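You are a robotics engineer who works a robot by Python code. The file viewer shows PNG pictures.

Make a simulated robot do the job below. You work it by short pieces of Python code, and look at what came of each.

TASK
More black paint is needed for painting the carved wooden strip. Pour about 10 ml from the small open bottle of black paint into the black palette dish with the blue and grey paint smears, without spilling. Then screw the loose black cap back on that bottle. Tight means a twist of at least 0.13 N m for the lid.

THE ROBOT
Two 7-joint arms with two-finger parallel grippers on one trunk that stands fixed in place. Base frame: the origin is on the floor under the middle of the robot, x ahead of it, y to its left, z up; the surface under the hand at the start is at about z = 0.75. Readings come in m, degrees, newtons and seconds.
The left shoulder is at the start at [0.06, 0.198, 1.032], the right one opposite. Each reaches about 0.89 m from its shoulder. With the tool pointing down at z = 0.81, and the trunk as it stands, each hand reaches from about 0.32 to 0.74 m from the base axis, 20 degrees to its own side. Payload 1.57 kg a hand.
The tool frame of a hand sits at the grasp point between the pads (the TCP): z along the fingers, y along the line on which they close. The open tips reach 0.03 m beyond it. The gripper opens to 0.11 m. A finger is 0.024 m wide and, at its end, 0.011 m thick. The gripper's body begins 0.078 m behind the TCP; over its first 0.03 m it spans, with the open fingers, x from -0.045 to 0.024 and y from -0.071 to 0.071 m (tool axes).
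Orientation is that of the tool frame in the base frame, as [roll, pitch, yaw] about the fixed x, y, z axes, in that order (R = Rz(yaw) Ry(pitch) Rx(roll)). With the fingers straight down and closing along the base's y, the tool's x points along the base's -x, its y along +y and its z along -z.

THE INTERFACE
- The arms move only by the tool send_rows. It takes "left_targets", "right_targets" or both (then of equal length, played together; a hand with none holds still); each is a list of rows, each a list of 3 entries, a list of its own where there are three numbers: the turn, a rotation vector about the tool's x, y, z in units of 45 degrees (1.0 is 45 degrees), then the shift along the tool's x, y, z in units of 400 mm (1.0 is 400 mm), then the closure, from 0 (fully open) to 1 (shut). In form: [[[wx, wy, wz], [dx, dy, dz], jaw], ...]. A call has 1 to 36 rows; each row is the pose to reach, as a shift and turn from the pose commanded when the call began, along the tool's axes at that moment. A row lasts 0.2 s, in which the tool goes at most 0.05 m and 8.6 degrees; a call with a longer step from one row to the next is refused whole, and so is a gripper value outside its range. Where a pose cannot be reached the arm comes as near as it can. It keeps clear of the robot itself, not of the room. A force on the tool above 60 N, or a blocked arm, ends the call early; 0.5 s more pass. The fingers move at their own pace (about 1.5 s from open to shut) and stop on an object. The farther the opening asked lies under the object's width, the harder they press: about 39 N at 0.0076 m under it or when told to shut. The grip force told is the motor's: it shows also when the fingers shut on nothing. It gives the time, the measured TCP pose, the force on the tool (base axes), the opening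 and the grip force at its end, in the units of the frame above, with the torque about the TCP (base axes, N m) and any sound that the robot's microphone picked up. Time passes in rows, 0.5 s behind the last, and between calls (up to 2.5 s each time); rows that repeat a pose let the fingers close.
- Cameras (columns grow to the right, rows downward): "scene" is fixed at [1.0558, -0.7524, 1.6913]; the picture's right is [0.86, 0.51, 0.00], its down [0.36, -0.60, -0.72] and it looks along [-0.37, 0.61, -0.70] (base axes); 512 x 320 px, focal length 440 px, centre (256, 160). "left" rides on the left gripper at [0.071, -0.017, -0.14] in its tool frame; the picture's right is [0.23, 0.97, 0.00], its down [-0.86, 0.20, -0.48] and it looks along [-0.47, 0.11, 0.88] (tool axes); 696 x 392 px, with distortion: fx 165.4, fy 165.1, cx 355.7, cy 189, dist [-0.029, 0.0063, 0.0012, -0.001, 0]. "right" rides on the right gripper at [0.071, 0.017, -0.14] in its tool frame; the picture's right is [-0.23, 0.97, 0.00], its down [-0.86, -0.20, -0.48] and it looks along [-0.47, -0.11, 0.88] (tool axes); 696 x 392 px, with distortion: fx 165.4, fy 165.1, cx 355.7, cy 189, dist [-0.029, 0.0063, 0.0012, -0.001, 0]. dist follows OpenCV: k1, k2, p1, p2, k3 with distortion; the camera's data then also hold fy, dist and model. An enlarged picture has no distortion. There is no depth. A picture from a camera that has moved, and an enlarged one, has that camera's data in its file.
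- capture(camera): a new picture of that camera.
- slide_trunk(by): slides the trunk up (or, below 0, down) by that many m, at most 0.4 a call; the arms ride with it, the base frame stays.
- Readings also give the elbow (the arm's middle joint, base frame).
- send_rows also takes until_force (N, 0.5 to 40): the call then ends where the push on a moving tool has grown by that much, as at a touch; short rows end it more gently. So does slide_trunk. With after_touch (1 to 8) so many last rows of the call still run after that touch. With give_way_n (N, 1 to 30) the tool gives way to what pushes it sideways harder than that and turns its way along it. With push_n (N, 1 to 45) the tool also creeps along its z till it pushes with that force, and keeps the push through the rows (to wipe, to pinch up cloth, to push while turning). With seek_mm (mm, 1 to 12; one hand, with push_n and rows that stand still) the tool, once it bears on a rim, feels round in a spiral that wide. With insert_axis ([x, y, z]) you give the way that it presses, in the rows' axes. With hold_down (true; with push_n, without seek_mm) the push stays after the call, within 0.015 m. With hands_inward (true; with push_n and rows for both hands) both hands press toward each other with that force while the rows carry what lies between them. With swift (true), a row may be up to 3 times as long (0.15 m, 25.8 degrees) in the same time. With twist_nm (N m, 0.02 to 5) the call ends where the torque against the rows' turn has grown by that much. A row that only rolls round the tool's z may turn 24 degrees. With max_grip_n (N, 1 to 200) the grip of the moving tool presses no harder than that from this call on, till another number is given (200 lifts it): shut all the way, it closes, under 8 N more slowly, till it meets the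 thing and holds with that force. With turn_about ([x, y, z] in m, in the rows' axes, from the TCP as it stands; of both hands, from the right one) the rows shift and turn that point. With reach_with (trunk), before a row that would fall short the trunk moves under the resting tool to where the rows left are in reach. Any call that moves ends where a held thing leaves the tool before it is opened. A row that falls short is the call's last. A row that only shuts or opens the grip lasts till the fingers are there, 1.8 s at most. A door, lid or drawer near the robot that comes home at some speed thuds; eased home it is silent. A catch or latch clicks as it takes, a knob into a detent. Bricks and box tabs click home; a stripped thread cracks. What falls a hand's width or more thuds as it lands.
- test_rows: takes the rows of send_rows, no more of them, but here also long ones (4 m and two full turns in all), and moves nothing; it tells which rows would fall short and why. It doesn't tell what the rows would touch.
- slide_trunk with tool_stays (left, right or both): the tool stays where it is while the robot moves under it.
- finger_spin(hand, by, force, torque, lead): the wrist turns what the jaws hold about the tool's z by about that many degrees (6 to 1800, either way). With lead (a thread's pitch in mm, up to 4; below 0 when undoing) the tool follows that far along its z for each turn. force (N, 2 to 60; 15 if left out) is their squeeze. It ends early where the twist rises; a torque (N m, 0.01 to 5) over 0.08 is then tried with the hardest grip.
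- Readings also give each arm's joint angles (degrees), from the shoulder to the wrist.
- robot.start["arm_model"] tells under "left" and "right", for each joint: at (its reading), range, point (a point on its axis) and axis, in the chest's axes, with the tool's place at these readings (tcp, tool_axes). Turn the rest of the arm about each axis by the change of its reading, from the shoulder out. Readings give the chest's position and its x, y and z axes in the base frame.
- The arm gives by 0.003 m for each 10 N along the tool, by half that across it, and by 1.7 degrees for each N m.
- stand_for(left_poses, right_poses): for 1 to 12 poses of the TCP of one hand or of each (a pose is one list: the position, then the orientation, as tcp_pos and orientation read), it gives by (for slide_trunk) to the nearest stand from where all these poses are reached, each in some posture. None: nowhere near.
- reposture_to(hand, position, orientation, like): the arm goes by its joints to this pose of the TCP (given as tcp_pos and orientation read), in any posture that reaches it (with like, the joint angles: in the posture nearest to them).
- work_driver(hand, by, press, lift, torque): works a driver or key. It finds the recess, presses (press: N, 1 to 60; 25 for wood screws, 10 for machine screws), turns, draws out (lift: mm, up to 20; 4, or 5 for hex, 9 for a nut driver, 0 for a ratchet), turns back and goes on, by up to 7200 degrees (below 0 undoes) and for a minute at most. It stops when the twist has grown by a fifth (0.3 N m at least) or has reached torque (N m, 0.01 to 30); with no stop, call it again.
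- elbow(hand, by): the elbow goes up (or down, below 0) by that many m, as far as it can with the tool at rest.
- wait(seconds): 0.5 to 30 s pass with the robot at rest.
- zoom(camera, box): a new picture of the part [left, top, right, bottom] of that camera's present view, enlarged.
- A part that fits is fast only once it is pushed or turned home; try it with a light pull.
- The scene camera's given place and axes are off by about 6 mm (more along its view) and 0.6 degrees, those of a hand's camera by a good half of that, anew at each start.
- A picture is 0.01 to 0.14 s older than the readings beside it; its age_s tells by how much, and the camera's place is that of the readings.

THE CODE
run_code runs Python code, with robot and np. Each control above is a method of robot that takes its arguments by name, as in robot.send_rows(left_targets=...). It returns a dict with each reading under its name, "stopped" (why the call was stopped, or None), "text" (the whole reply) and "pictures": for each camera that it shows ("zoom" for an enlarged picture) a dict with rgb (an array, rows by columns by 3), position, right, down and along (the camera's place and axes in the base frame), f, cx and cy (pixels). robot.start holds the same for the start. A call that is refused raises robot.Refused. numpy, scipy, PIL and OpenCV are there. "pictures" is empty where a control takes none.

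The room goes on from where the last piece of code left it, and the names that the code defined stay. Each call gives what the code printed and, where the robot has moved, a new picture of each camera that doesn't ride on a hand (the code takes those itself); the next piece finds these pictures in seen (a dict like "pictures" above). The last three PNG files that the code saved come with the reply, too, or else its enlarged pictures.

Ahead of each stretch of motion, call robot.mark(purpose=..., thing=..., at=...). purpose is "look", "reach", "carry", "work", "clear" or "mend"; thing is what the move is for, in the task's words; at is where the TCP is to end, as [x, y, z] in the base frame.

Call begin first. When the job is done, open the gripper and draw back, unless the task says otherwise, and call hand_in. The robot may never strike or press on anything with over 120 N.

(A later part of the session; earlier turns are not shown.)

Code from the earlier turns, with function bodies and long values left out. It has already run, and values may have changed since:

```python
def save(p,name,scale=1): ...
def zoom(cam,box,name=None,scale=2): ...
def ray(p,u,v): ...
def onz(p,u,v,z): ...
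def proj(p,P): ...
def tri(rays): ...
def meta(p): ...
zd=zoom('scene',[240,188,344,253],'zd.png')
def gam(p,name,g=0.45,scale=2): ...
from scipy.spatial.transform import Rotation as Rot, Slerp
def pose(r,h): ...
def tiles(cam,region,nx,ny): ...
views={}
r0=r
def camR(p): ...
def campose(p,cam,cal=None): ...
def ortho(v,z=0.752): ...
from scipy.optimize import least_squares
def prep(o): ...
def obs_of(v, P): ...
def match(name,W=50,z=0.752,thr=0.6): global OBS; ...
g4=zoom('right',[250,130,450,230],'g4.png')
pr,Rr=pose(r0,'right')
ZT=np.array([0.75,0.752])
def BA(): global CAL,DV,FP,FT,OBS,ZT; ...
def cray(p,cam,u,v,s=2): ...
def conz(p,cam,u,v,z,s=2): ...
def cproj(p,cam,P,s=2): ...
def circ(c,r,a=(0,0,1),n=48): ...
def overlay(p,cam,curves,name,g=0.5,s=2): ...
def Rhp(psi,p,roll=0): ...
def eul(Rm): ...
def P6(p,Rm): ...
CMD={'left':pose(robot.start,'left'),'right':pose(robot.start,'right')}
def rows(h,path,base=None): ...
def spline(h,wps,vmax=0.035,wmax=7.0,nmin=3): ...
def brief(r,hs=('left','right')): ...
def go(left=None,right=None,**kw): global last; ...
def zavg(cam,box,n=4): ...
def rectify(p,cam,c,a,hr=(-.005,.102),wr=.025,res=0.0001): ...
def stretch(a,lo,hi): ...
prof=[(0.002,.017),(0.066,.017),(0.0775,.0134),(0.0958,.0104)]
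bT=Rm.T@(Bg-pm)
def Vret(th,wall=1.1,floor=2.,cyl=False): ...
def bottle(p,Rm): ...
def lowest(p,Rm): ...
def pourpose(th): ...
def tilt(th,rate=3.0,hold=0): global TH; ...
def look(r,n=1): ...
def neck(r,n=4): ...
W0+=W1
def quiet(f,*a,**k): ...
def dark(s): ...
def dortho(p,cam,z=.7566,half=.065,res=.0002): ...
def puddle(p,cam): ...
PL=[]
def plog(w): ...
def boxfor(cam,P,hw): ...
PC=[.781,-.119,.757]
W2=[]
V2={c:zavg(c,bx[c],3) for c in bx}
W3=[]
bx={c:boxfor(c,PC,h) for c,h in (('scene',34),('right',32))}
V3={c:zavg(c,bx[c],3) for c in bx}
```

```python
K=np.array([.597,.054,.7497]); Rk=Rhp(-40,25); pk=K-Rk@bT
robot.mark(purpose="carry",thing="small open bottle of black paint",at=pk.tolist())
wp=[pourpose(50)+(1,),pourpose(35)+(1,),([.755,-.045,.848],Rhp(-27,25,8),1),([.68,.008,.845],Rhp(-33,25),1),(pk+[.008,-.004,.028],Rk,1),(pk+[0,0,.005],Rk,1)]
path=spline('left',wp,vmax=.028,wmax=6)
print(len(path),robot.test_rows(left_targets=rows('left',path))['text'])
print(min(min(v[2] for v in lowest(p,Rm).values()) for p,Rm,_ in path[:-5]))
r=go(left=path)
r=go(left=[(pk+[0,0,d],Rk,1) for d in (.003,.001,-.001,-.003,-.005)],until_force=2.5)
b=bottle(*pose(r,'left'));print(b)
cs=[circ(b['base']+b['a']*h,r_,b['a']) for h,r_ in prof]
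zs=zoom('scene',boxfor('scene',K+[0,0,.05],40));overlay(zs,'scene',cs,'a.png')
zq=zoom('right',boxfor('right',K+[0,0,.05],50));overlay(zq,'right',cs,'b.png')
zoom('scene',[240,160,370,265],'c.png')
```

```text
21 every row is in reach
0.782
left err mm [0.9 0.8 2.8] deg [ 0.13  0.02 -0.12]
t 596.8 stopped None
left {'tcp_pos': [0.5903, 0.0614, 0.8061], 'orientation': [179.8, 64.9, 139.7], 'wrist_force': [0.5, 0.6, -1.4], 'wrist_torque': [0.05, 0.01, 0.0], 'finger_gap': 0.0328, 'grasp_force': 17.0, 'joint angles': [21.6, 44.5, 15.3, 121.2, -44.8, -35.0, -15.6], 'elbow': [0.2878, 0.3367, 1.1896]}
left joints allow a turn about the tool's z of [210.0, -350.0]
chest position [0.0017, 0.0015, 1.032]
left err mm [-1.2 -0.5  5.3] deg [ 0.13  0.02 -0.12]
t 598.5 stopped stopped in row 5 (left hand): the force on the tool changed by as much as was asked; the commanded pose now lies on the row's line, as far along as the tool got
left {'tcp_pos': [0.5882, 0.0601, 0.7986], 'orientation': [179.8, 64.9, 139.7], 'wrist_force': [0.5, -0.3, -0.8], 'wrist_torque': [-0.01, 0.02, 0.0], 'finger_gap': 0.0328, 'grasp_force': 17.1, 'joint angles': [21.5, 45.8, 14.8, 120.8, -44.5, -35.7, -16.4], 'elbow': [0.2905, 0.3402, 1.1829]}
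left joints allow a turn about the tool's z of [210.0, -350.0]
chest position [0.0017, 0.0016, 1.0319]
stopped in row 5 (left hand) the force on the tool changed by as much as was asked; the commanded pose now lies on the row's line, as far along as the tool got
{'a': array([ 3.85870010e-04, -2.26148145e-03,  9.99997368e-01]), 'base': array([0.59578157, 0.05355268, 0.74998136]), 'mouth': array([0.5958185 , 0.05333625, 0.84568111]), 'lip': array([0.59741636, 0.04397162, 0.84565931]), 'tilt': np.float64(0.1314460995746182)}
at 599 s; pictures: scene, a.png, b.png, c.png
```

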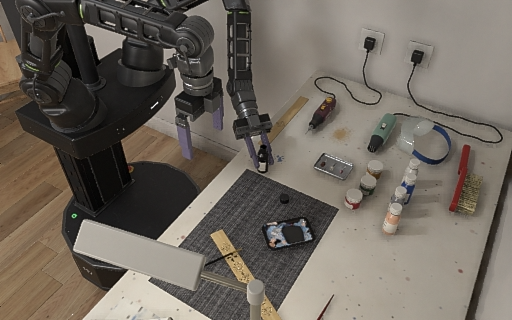

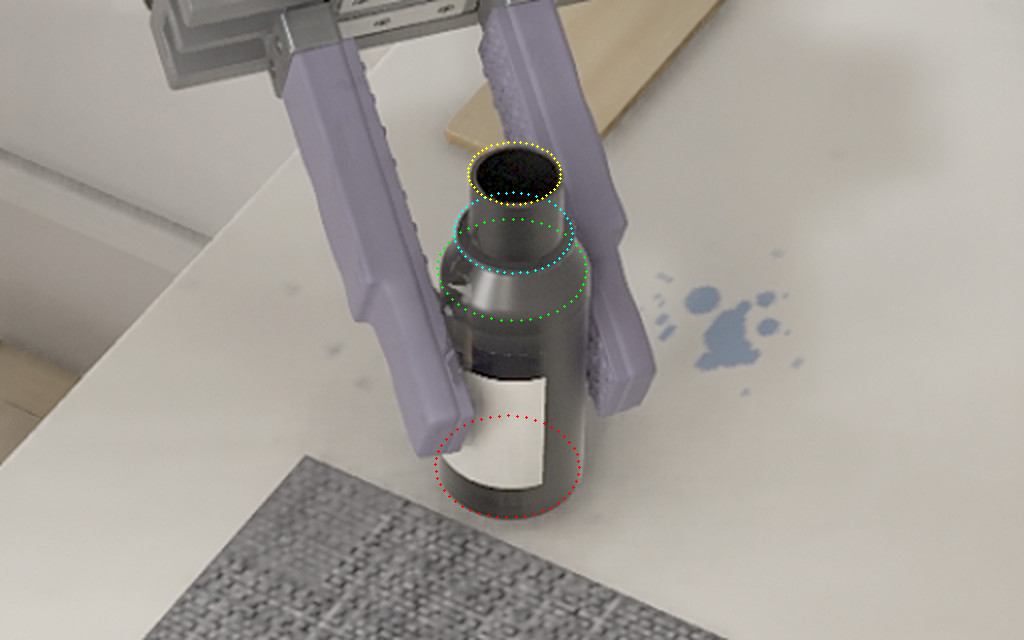

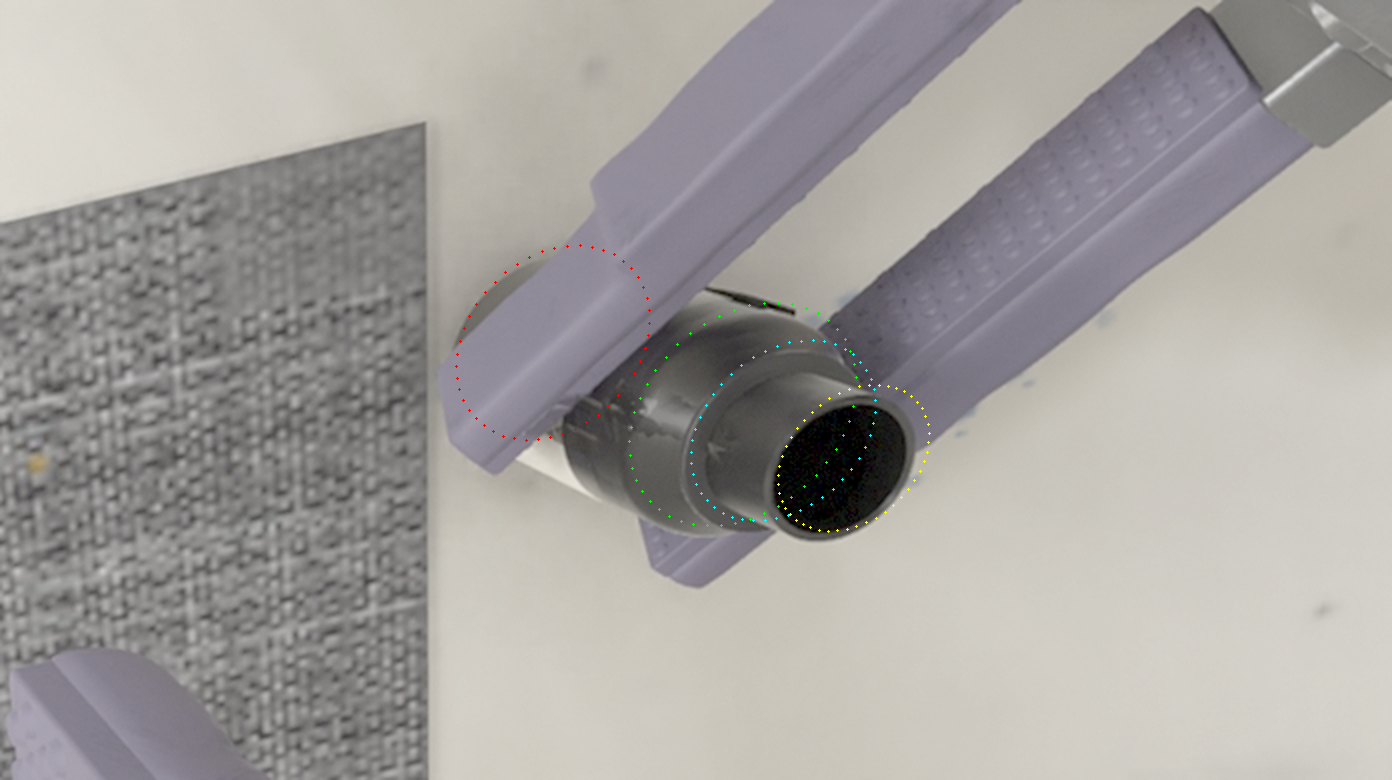

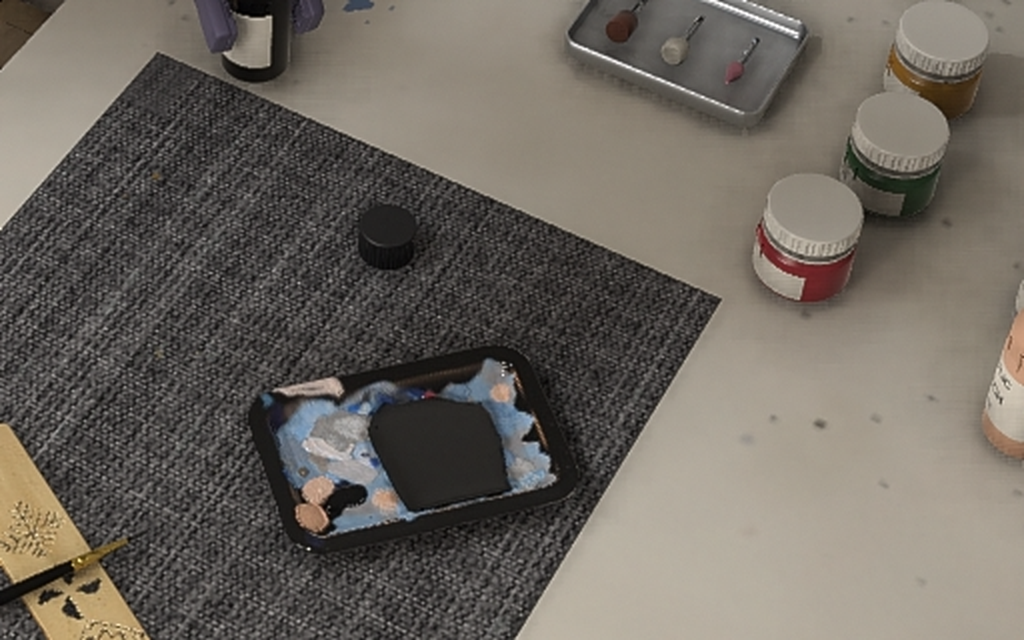

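```python
rK=r
print('mouth',tri([cray(zs,'scene',516,174),cray(zq,'right',841,468)]))
Rc=Rhp(15,90-7.5); CG=np.array([.7114,-.0208,.765]); pc=CG-Rc[:,2]*.021
path=spline('right',[(pc+[-.035,-.03,.14],Rhp(11,82.5),.45),(pc+[0,0,.035],Rc,.58)])
print(len(path),robot.test_rows(right_targets=rows('right',path+[(pc,Rc,.58)]))['text'])
robot.mark(purpose="reach",thing="loose black cap",at=pc.tolist())
r=go(right=path)
views['R1']=dict(cam='right',tiles=tiles('right',[100,0,600,240],3,3),r=r)
match('R1',W=20)
BA();BA()
zc2=zoom('right',boxfor('right',CG,58))
C0=conz(zd,'scene',440,88,ZT[1]+.0167);print(C0)
overlay(zc2,'right',[circ(C0,.0133),circ([C0[0],C0[1],ZT[1]],.0133)],'a.png')
```

```text
mouth (array([0.59670491, 0.05179636, 0.8466043 ]), [np.float64(0.0005214338509084696), np.float64(0.0005214338509083304)])
11 every row is in reach
right err mm [-1.8  1.5  1.6] deg [-0.22  0.05 -0.23]
t 602.0 stopped None
right {'tcp_pos': [0.707, -0.02, 0.8224], 'orientation': [-179.8, 7.4, -165.2], 'wrist_force': [0.5, 0.3, 0.9], 'wrist_torque': [-0.02, 0.02, -0.02], 'finger_gap': 0.0474, 'grasp_force': 0.1, 'joint angles': [-18.2, 75.3, -8.5, 33.3, -12.2, 69.8, 4.0], 'elbow': [0.3529, -0.1295, 1.1032]}
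right joints allow a turn about the tool's z of [180.0, -180.0]
chest position [0.0021, 0.002, 1.032]
R1 matches 52
scene [  0.1   4.2 -16. ] [ 0.33  0.02 -0.51]
left [-3.6 -1.1 -4. ] [-0.2  -0.32 -0.38]
right [ 0.1 -3.  -1.9] [-0.07  0.17 -0.17]
z [0.74971    0.75078971] ft [0.01127785 0.05590743 0.02960734] {'S0': np.float64(0.07), 'R0': np.float64(0.1), 'L0': np.float64(0.07), 'R1': np.float64(0.08)} tips 1.58
dropped 0
scene [  0.1   4.2 -16. ] [ 0.33  0.02 -0.51]
left [-3.6 -1.1 -4. ] [-0.2  -0.32 -0.38]
right [ 0.1 -3.  -1.9] [-0.07  0.17 -0.17]
z [0.74971    0.75078971] ft [0.01127785 0.05590743 0.02960734] {'S0': np.float64(0.07), 'R0': np.float64(0.1), 'L0': np.float64(0.07), 'R1': np.float64(0.08)} tips 1.58
dropped 0
[ 0.71216579 -0.02083036  0.76748971]
at 602 s; pictures: scene, a.png
```

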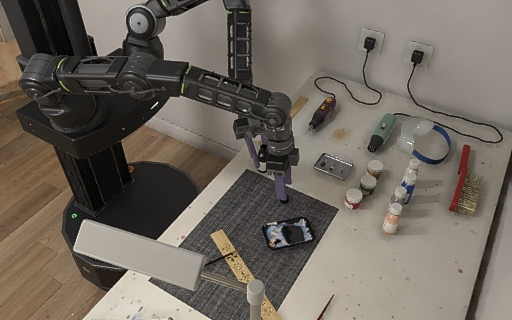

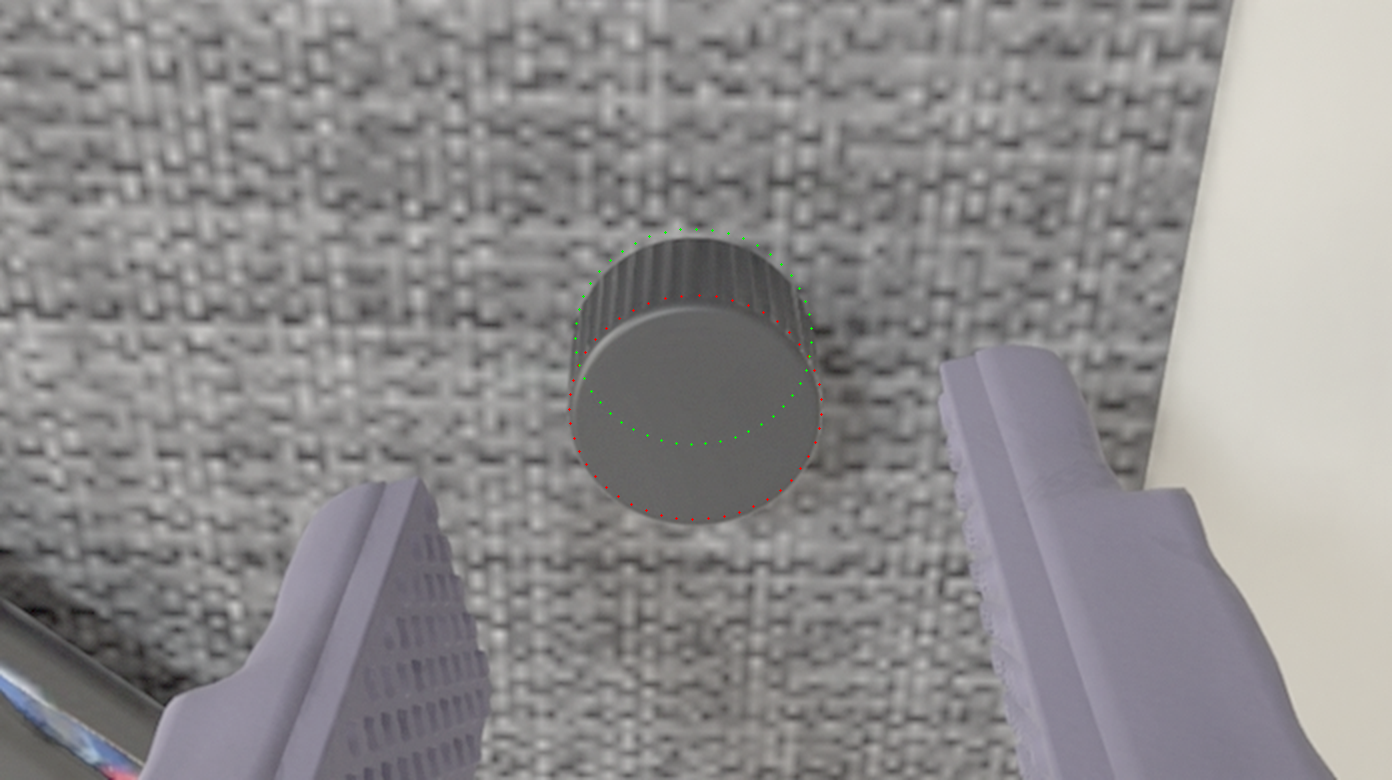

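```python
C0=conz(zc2,'right',696,412,ZT[1]+.0167);print(C0)
pc=np.array([C0[0],C0[1],.765])-Rc[:,2]*.021+[.0008,-.0005,-.001]
r=go(right=spline('right',[(pc,Rc,.62)],vmax=.015)+[(pc,Rc,1.)],max_grip_n=15)
rC=r
zc3=zoom('right',boxfor('right',CG,58)); zc4=zoom('scene',boxfor('scene',CG,26)); zc5=zoom('left',boxfor('left',CG,58))
cc=[circ(C0,.0133),circ([C0[0],C0[1],ZT[1]],.0133)]
overlay(zc3,'right',cc,'a.png');overlay(zc4,'scene',cc,'b.png');overlay(zc5,'left',cc,'c.png')
```

```text
[ 0.7121965  -0.02079681  0.76748971]
right err mm [-2.7  1.   0.7] deg [-0.1  -0.03 -0.21]
t 604.9 stopped None
right {'tcp_pos': [0.7076, -0.021, 0.7855], 'orientation': [-179.9, 7.5, -165.2], 'wrist_force': [0.3, -1.0, 1.4], 'wrist_torque': [-0.01, -0.02, -0.01], 'finger_gap': 0.0257, 'grasp_force': 14.5, 'joint angles': [-16.8, 78.8, -8.5, 32.4, -12.2, 66.8, 3.8], 'elbow': [0.3564, -0.1288, 1.0825]}
right joints allow a turn about the tool's z of [180.0, -180.0]
chest position [0.0032, 0.0012, 1.0324]
at 606 s; pictures: scene, a.png, b.png, c.png
```

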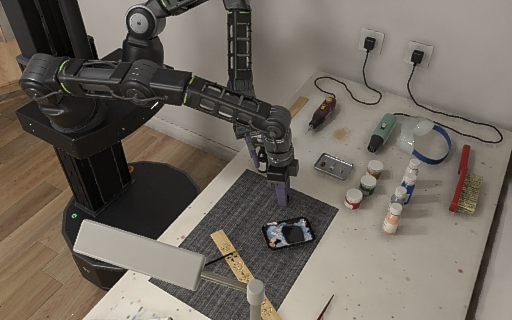

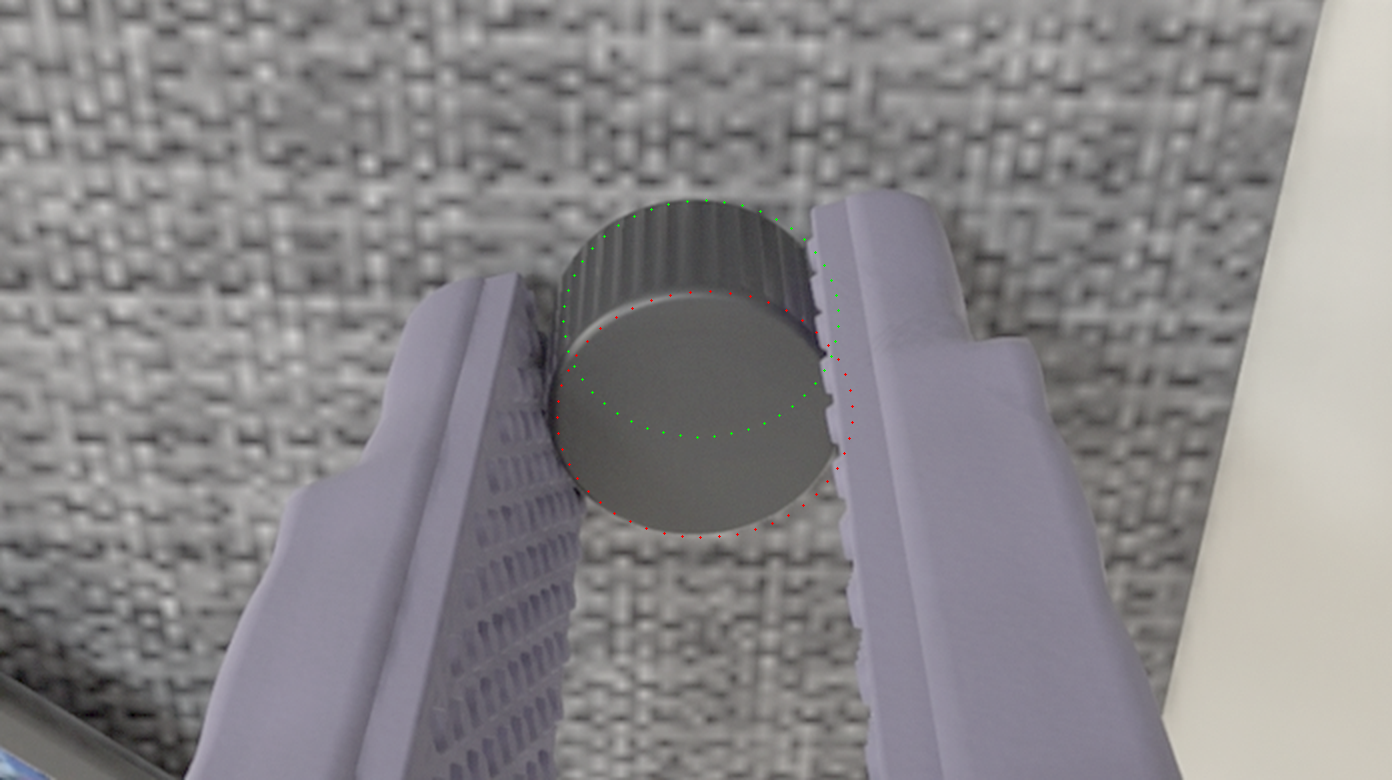

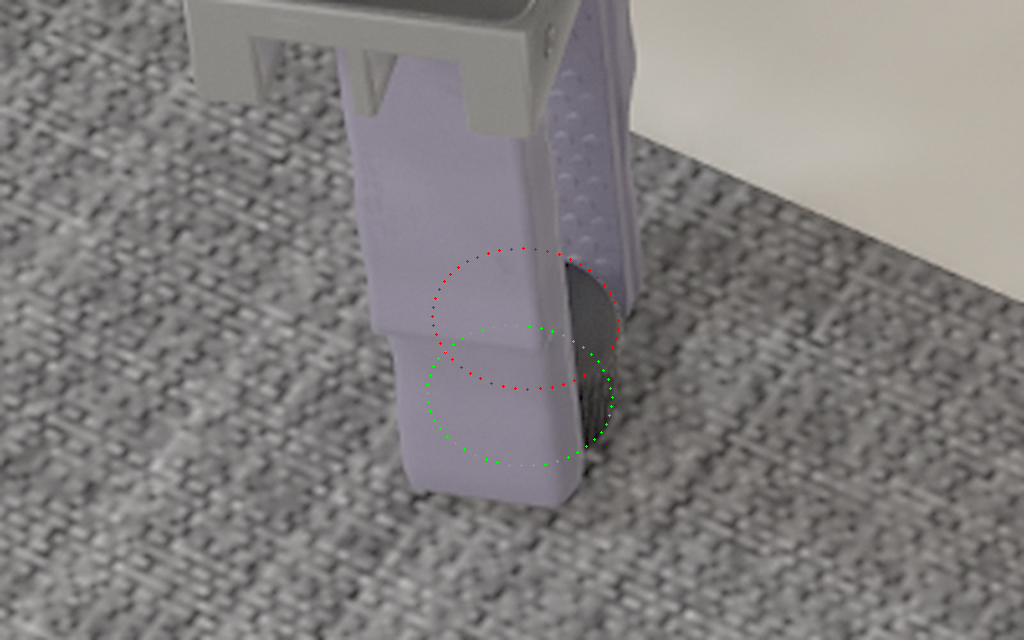

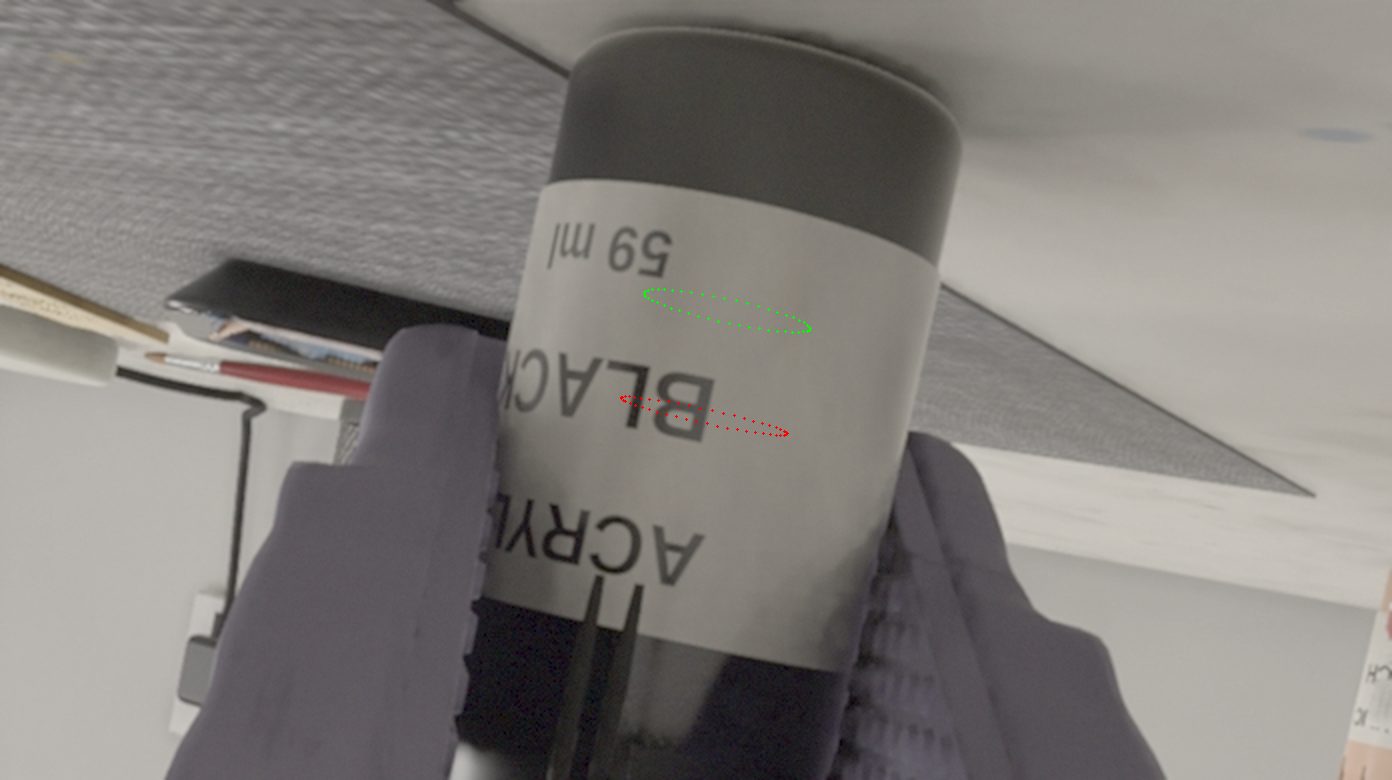

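```python
pm,Rm=pose(rC,'right'); cT=Rm.T@(np.array([C0[0],C0[1],ZT[1]])-pm); cT[1]=0; caT=Rm.T@np.array([0,0,1.]); print(cT,caT)
M,e=tri([cray(zs,'scene',516,174),cray(zq,'right',841,468)]);print(M,e,bottle(*pose(rC,'left'))['mouth'])
def cappose(P,psi,tl=7.5):
    Rm=Rhp(psi,90-tl); return np.array(P)-Rm@cT,Rm
PS=55
path=spline('right',[cappose([C0[0]-.006,C0[1]+.003,.81],20)+(1,),cappose([.66,.012,.872],40)+(1,),cappose([M[0]+.01,M[1]-.006,.872],PS)+(1,),cappose([M[0],M[1],.857],PS)+(1,)],vmax=.028)
print(len(path),robot.test_rows(right_targets=rows('right',path+[cappose([M[0],M[1],.833],a)+(1,) for a in (PS,10,-35)]))['text'])
robot.mark(purpose="carry",thing="loose black cap",at=cappose([M[0],M[1],.835],PS)[0].tolist())
r=go(right=path)
def capview(r,M):
    pm,Rm=pose(r,'right'); cb=pm+Rm@cT; a=Rm@caT; print('cap bottom',cb.round(4),'axis',a.round(4),'left-model mouth',bottle(*pose(r,'left'))['mouth'].round(4))
    cs=[circ(cb,.0133,a),circ(cb+a*.0167,.0133,a),circ(M,.0104),circ(M-[0,0,.0183],.0134),circ(M-[0,0,.03],.017)]
    a1=zoom('right',boxfor('right',M-[0,0,.005],50)); a2=zoom('scene',boxfor('scene',M,26))
    overlay(a1,'right',cs,'a.png');overlay(a2,'scene',cs,'b.png'); return a1,a2
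a1,a2=capview(r,M)
```

```text
[7.31521316e-05 0.00000000e+00 3.50018231e-02] [-0.13052619 -0.0017304  -0.99144335]
[0.59670378 0.05275736 0.84614488] [np.float64(0.00048051480004766427), np.float64(0.00048051480004773745)] [0.59713036 0.05525079 0.84678127]
10 every row is in reach
right err mm [-3.1  0.8  2. ] deg [-0.   0.   0.2]
t 610.6 stopped None
right {'tcp_pos': [0.591, 0.0499, 0.8937], 'orientation': [180.0, 7.5, -124.8], 'wrist_force': [-1.5, -1.3, -0.4], 'wrist_torque': [0.03, 0.0, 0.02], 'finger_gap': 0.0257, 'grasp_force': 13.7, 'joint angles': [-25.5, 50.9, 0.0, 70.6, -16.3, 61.4, -22.3], 'elbow': [0.2974, -0.1493, 1.2278]}
right joints allow a turn about the tool's z of [230.0, -170.0]
chest position [0.0029, 0.0013, 1.0324]
cap bottom [0.5936 0.0536 0.859 ] axis [ 0.0014 -0.001   1.    ] left-model mouth [0.5971 0.0553 0.8468]
at 611 s; pictures: scene, a.png, b.png
```

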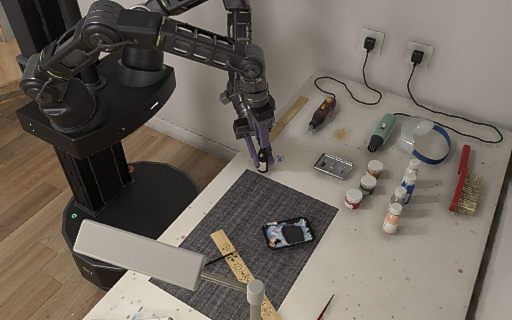

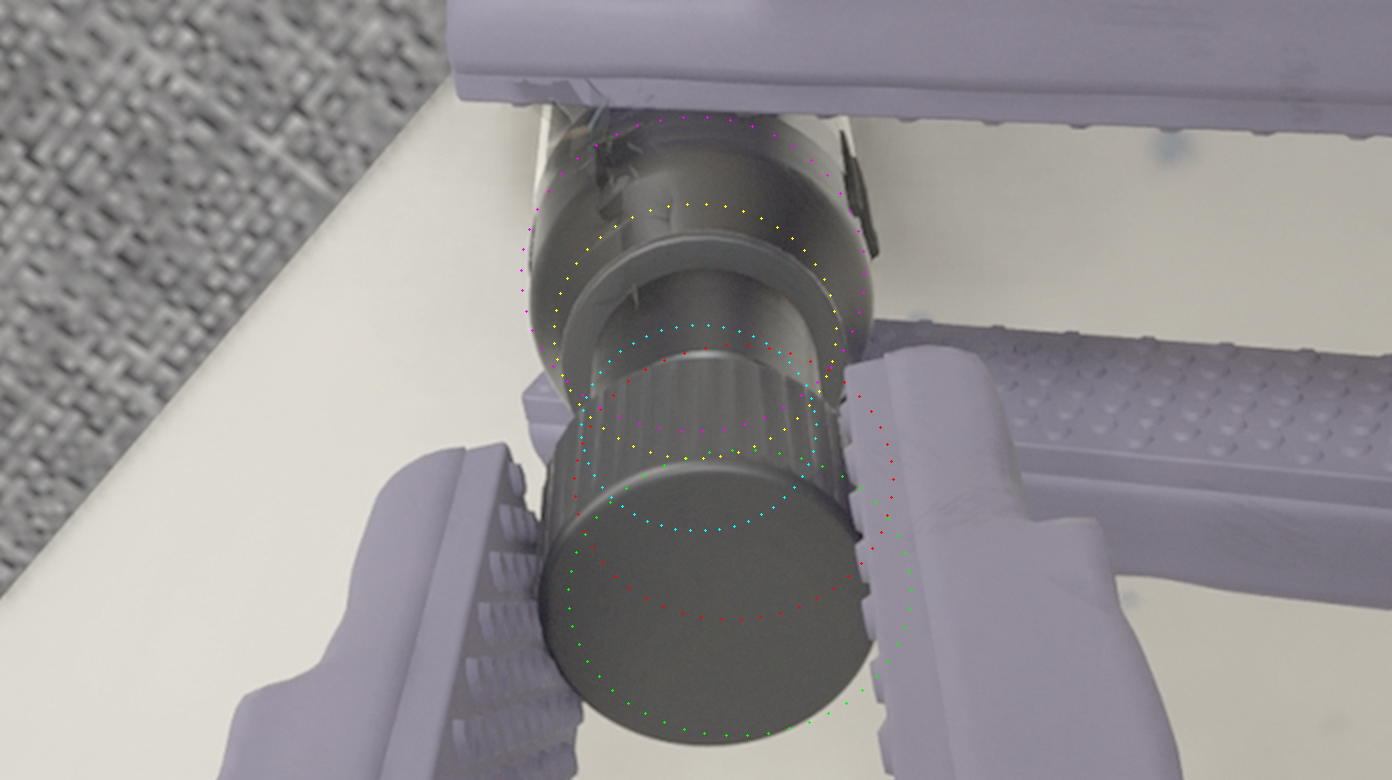

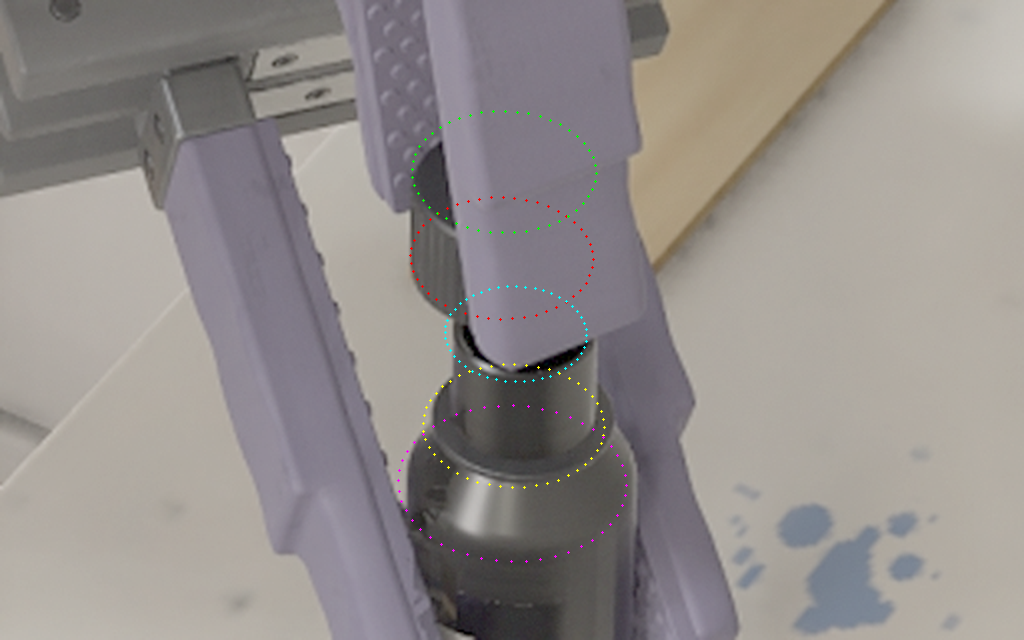

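```python
pm,Rm=pose(r,'right')
def ontool(p,rr,u,v,z):
    pm,Rm=pose(rr,'right'); o,d=cray(p,'right',u,v); o=Rm.T@(o-pm); d=Rm.T@d; return (o+d*(z-o[2])/d[2]).round(4)
print('cam in tool',Rm.T@(a1['position']-pm),pose(rC,'right')[1].T@(zc3['position']-pose(rC,'right')[0]),Rr.T@(g4['position']-pr))
print('tips',ontool(a1,r,503,444,.03),ontool(a1,r,846,366,.03),ontool(g4,r0,374,382,.03),ontool(g4,r0,1058,232,.03),ontool(zc2,views['R1']['r'],420,479,.03),ontool(zc2,views['R1']['r'],941,363,.03))
def fitcirc(obs,rad,x0,fixz=False,a=np.array([0,0,1.])):
    def res(x):
        c=np.array([x[0],x[1],x0[2] if fixz else x[2]]); out=[]
        for p,cam,pts in obs:
            for uv in pts:
                o,d=cray(p,cam,*uv); P=o+d*((c-o)@a)/(d@a); out.append((np.linalg.norm(P-c)-rad)*1000)
        return out
    s=least_squares(res,x0[:2] if fixz else x0,x_scale=.001); return s.x.round(4),np.round(s.fun,2)
flR=[(700,232),(562,360),(845,358),(600,270),(800,268)]
flS=[(433,415),(612,420),(520,477)]
print('flange R',fitcirc([(a1,'right',flR)],.0134,[.597,.055,.828],True))
print('flange S',fitcirc([(a2,'scene',flS)],.0134,[.597,.055,.828],True))
print('flange both',fitcirc([(a1,'right',flR),(a2,'scene',flS)],.0134,[.597,.055,.828]))
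tpR=[(708,745),(539,600),(708,462),(600,712),(820,706),(580,510)]
print('cap top',fitcirc([(a1,'right',tpR)],.0131,[.594,.053,.8752],True),fitcirc([(a1,'right',tpR)],.0131,[.594,.053,.8752]))
btR=[(705,350),(600,388),(810,386)]
print('cap bot',fitcirc([(a1,'right',btR)],.0133,[.594,.053,.8595],True))
print('cap bot S',fitcirc([(a2,'scene',[(410,255),(425,292),(452,312)])],.0133,[.594,.053,.8595],True))
```

```text
cam in tool [ 0.07136178  0.01602788 -0.14041586] [ 0.07148052  0.01678296 -0.13975496] [ 0.0722879   0.0184     -0.13964852]
tips [ 0.0101 -0.0168  0.03  ] [0.0105 0.0114 0.03  ] [ 0.0113 -0.0562  0.03  ] [0.0117 0.056  0.03  ] [ 0.0109 -0.026   0.03  ] [0.0113 0.0234 0.03  ]
flange R (array([0.5982, 0.055 ]), array([-0.03,  0.03,  0.23,  0.16, -0.12]))
flange S (array([0.5967, 0.0552]), array([-0.12, -0.12,  0.01]))
flange both (array([0.5976, 0.0544, 0.8294]), array([-0.33, -0.11,  0.17, -0.12, -0.34,  0.18, -0.43,  0.3 ]))
cap top (array([0.5962, 0.0525]), array([ 0.22, -0.03,  0.15, -0.03,  0.09,  0.17])) (array([0.5955, 0.0518, 0.8766]), array([ 0.13, -0.06, -0.02, -0.07, -0.07,  0.08]))
cap bot (array([0.5954, 0.052 ]), array([ 0.15, -0.1 , -0.1 ]))
cap bot S (array([0.5941, 0.0526]), array([ 0.07, -0.15,  0.1 ]))
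at 611 s; pictures: none, as the robot has not moved
```

```python
p,Rm=CMD['right']
r=go(right=[(p+[.0018,.0018,-.004],Rm,1),(p+[.0026,.0027,-.009],Rm,1)])
w=robot.wait(seconds=0.5)
M=np.array([.5976,.0548,.8470])
a1,a2=capview(w,M)
```

```text
right err mm [-2.6  1.4  0.9] deg [0.06 0.08 0.21]
t 611.8 stopped None
right {'tcp_pos': [0.5941, 0.0532, 0.8836], 'orientation': [179.9, 7.5, -124.8], 'wrist_force': [-0.1, 0.5, 0.4], 'wrist_torque': [-0.04, 0.0, 0.0], 'finger_gap': 0.0257, 'grasp_force': 13.3, 'joint angles': [-25.4, 52.2, -0.1, 70.1, -16.4, 60.6, -22.1], 'elbow': [0.301, -0.1474, 1.219]}
right joints allow a turn about the tool's z of [220.0, -170.0]
chest position [0.0028, 0.0012, 1.0324]
cap bottom [0.5969 0.0568 0.8488] axis [ 0.0028 -0.002   1.    ] left-model mouth [0.597  0.0553 0.8469]
at 612 s; pictures: scene, a.png, b.png
```

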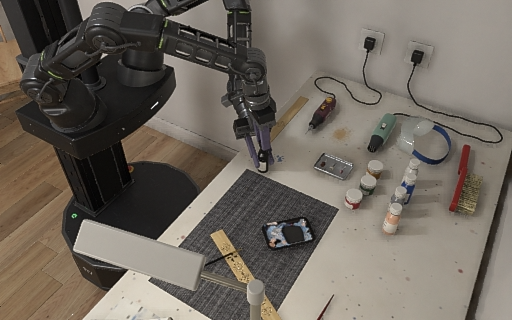

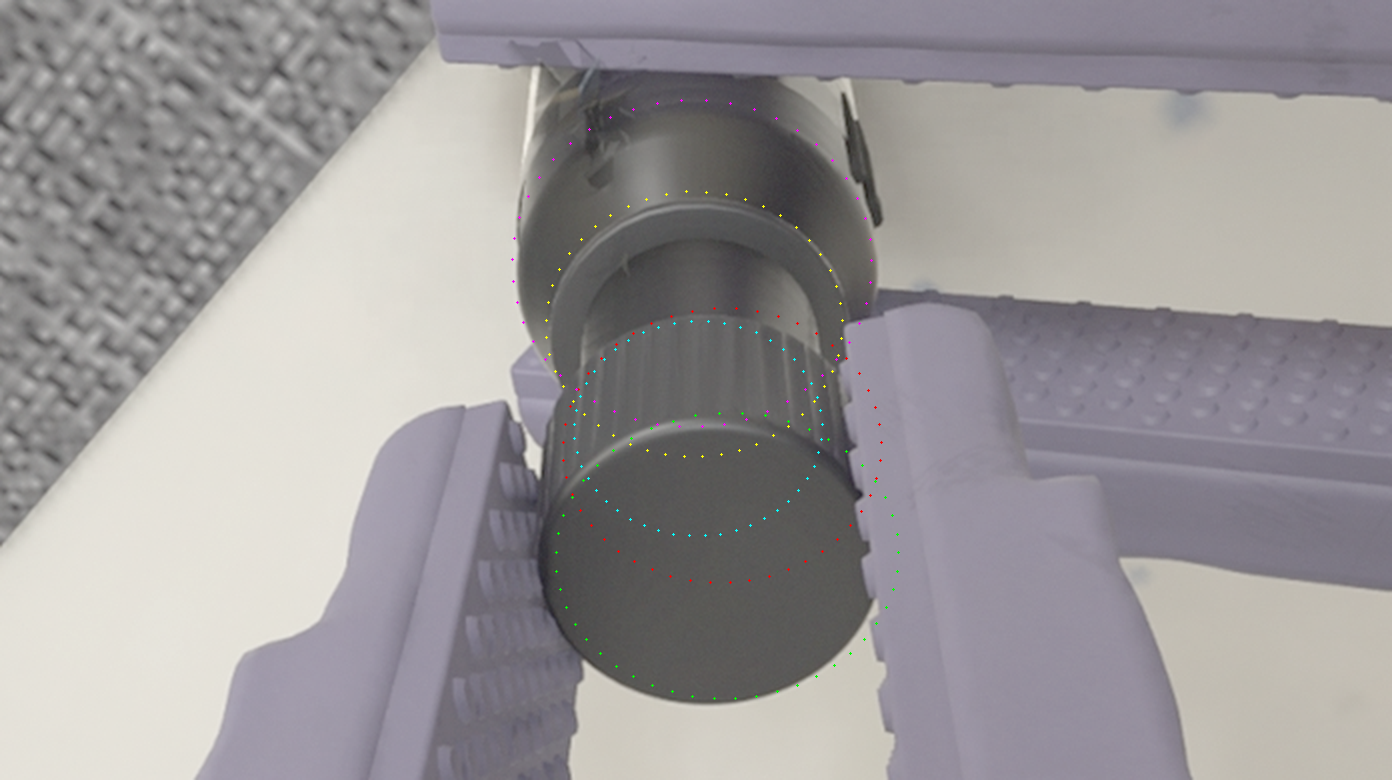

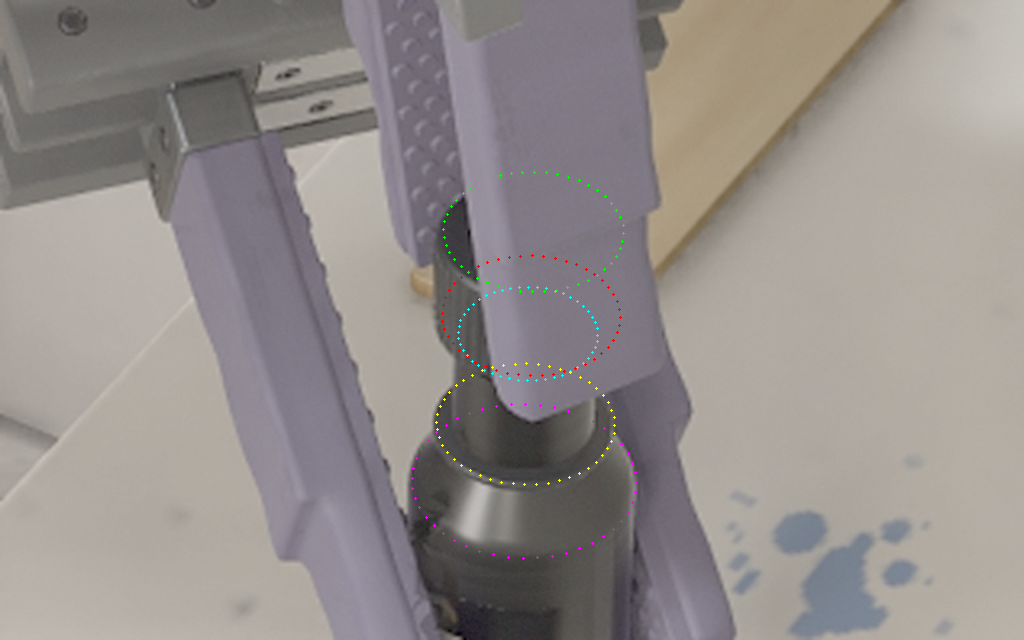

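```python
print('flange R',fitcirc([(a1,'right',[(700,201),(551,325),(848,325),(590,243),(805,238)])],.0134,[.597,.055,.8287],True))
print('cap top',fitcirc([(a1,'right',[(708,703),(539,555),(708,421),(600,668),(820,664)])],.0131,[.594,.053,.8655],True))
p,Rm=CMD['right']
r=go(right=[(p+[0,0,-d],Rm,1) for d in np.arange(.002,.0201,.002)],until_force=4)
a1,a2=capview(r,M); brief(r,['left'])
```

```text
flange R (array([0.5979, 0.0557]), array([-0.1 ,  0.07,  0.08,  0.06,  0.05]))
cap top (array([0.5983, 0.056 ]), array([ 0.14,  0.07, -0.03, -0.16, -0.06]))
right err mm [-2.   1.6  7.1] deg [-0.   0.   0.2]
t 614.7 stopped stopped in row 10 (right hand): the force on the tool changed by as much as was asked; the commanded pose now lies on the row's line, as far along as the tool got
right {'tcp_pos': [0.5947, 0.0534, 0.8698], 'orientation': [180.0, 7.5, -124.8], 'wrist_force': [-0.8, -0.8, 1.2], 'wrist_torque': [0.02, -0.01, -0.03], 'finger_gap': 0.0257, 'grasp_force': 13.5, 'joint angles': [-25.0, 53.2, -0.3, 70.7, -16.6, 58.9, -22.1], 'elbow': [0.3036, -0.1466, 1.2194]}
right joints allow a turn about the tool's z of [230.0, -170.0]
chest position [0.0028, 0.0012, 1.0323]
stopped in row 10 (right hand) the force on the tool changed by as much as was asked; the commanded pose now lies on the row's line, as far along as the tool got
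cap bottom [0.5973 0.0571 0.8351] axis [ 0.0014 -0.001   1.    ] left-model mouth [0.5973 0.0556 0.8467]
t 614.7 stopped stopped in row 10 (right hand): the force on the tool changed by as much as was asked; the commanded pose now lies on the row's line, as far along as the tool got
left {'tcp_pos': [0.5896, 0.0623, 0.7996], 'orientation': [180.0, 64.9, 140.0], 'wrist_force': [1.3, -0.3, -1.0], 'wrist_torque': [-0.02, 0.09, 0.0], 'finger_gap': 0.0328, 'grasp_force': 17.5, 'joint angles': [21.7, 45.7, 14.8, 120.8, -44.9, -35.6, -16.1], 'elbow': [0.2905, 0.3402, 1.1829]}
right joints allow a turn about the tool's z of [230.0, -170.0]
chest position [0.0028, 0.0012, 1.0323]
stopped in row 10 (right hand) the force on the tool changed by as much as was asked; the commanded pose now lies on the row's line, as far along as the tool got
at 615 s; pictures: scene, a.png, b.png
```

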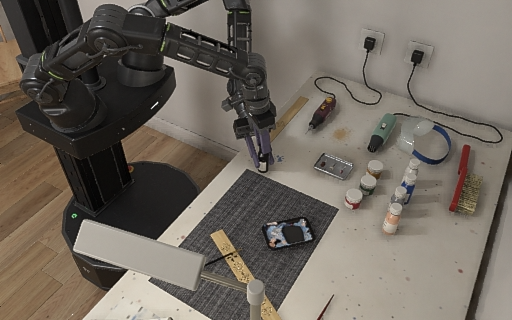

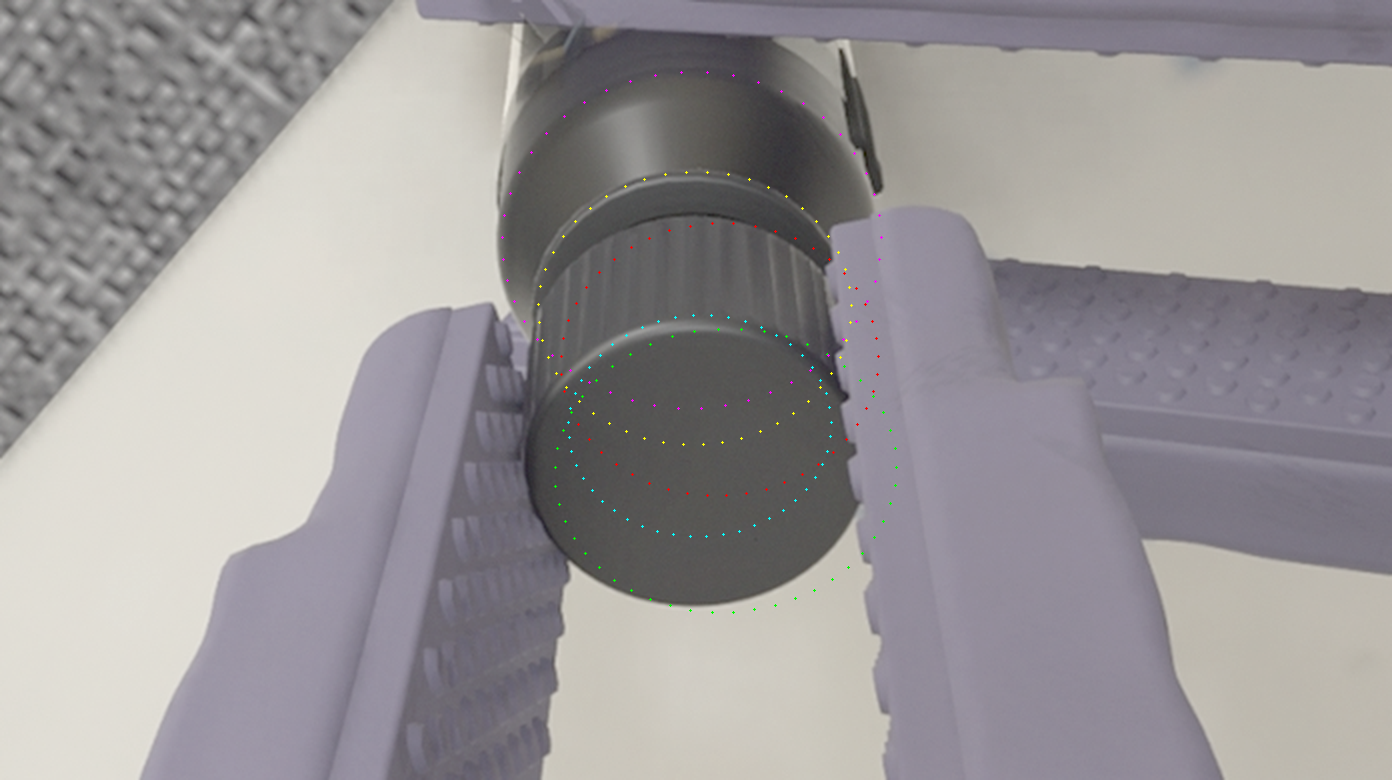

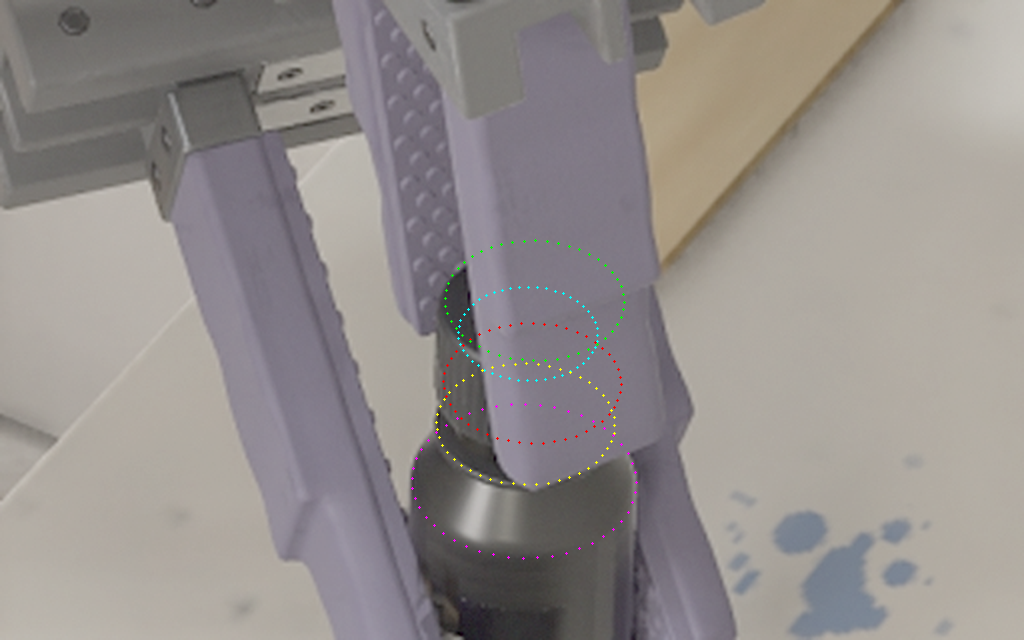

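```python
p,Rm=CMD['right']; cb=p+Rm@cT
def up(f):
    R2=Rm@Rot.from_euler('y',7.5*f,degrees=True).as_matrix(); return cb-R2@np.array([0,0,.035]),R2
print(up(1)[1][:,2])
robot.mark(purpose="work",thing="screw the black cap on the bottle",at=up(1)[0].tolist())
r=go(right=[(p,Rm,.66),up(.5)+(.66,),up(1)+(.66,)])
a1=zoom('right',boxfor('right',M-[0,0,.005],50)); a2=zoom('scene',boxfor('scene',M,26))
overlay(a1,'right',[],'a.png');overlay(a2,'scene',[],'b.png')
```

```text
[-1.28723917e-16  7.95257943e-17 -1.00000000e+00]
right err mm [-0.5  0.2  0.1] deg [ 0.2   0.11 -0.1 ]
t 616.5 stopped None
right {'tcp_pos': [0.5968, 0.0573, 0.8702], 'orientation': [179.8, 0.1, -124.9], 'wrist_force': [-0.3, 0.3, -0.5], 'wrist_torque': [-0.01, -0.06, 0.03], 'finger_gap': 0.0378, 'grasp_force': 0.1, 'joint angles': [-27.3, 60.7, -1.5, 58.0, -17.5, 71.2, -21.5], 'elbow': [0.3125, -0.1165, 1.1875]}
right joints allow a turn about the tool's z of [220.0, -160.0]
chest position [0.0029, 0.0014, 1.0324]
at 617 s; pictures: scene, a.png, b.png
```

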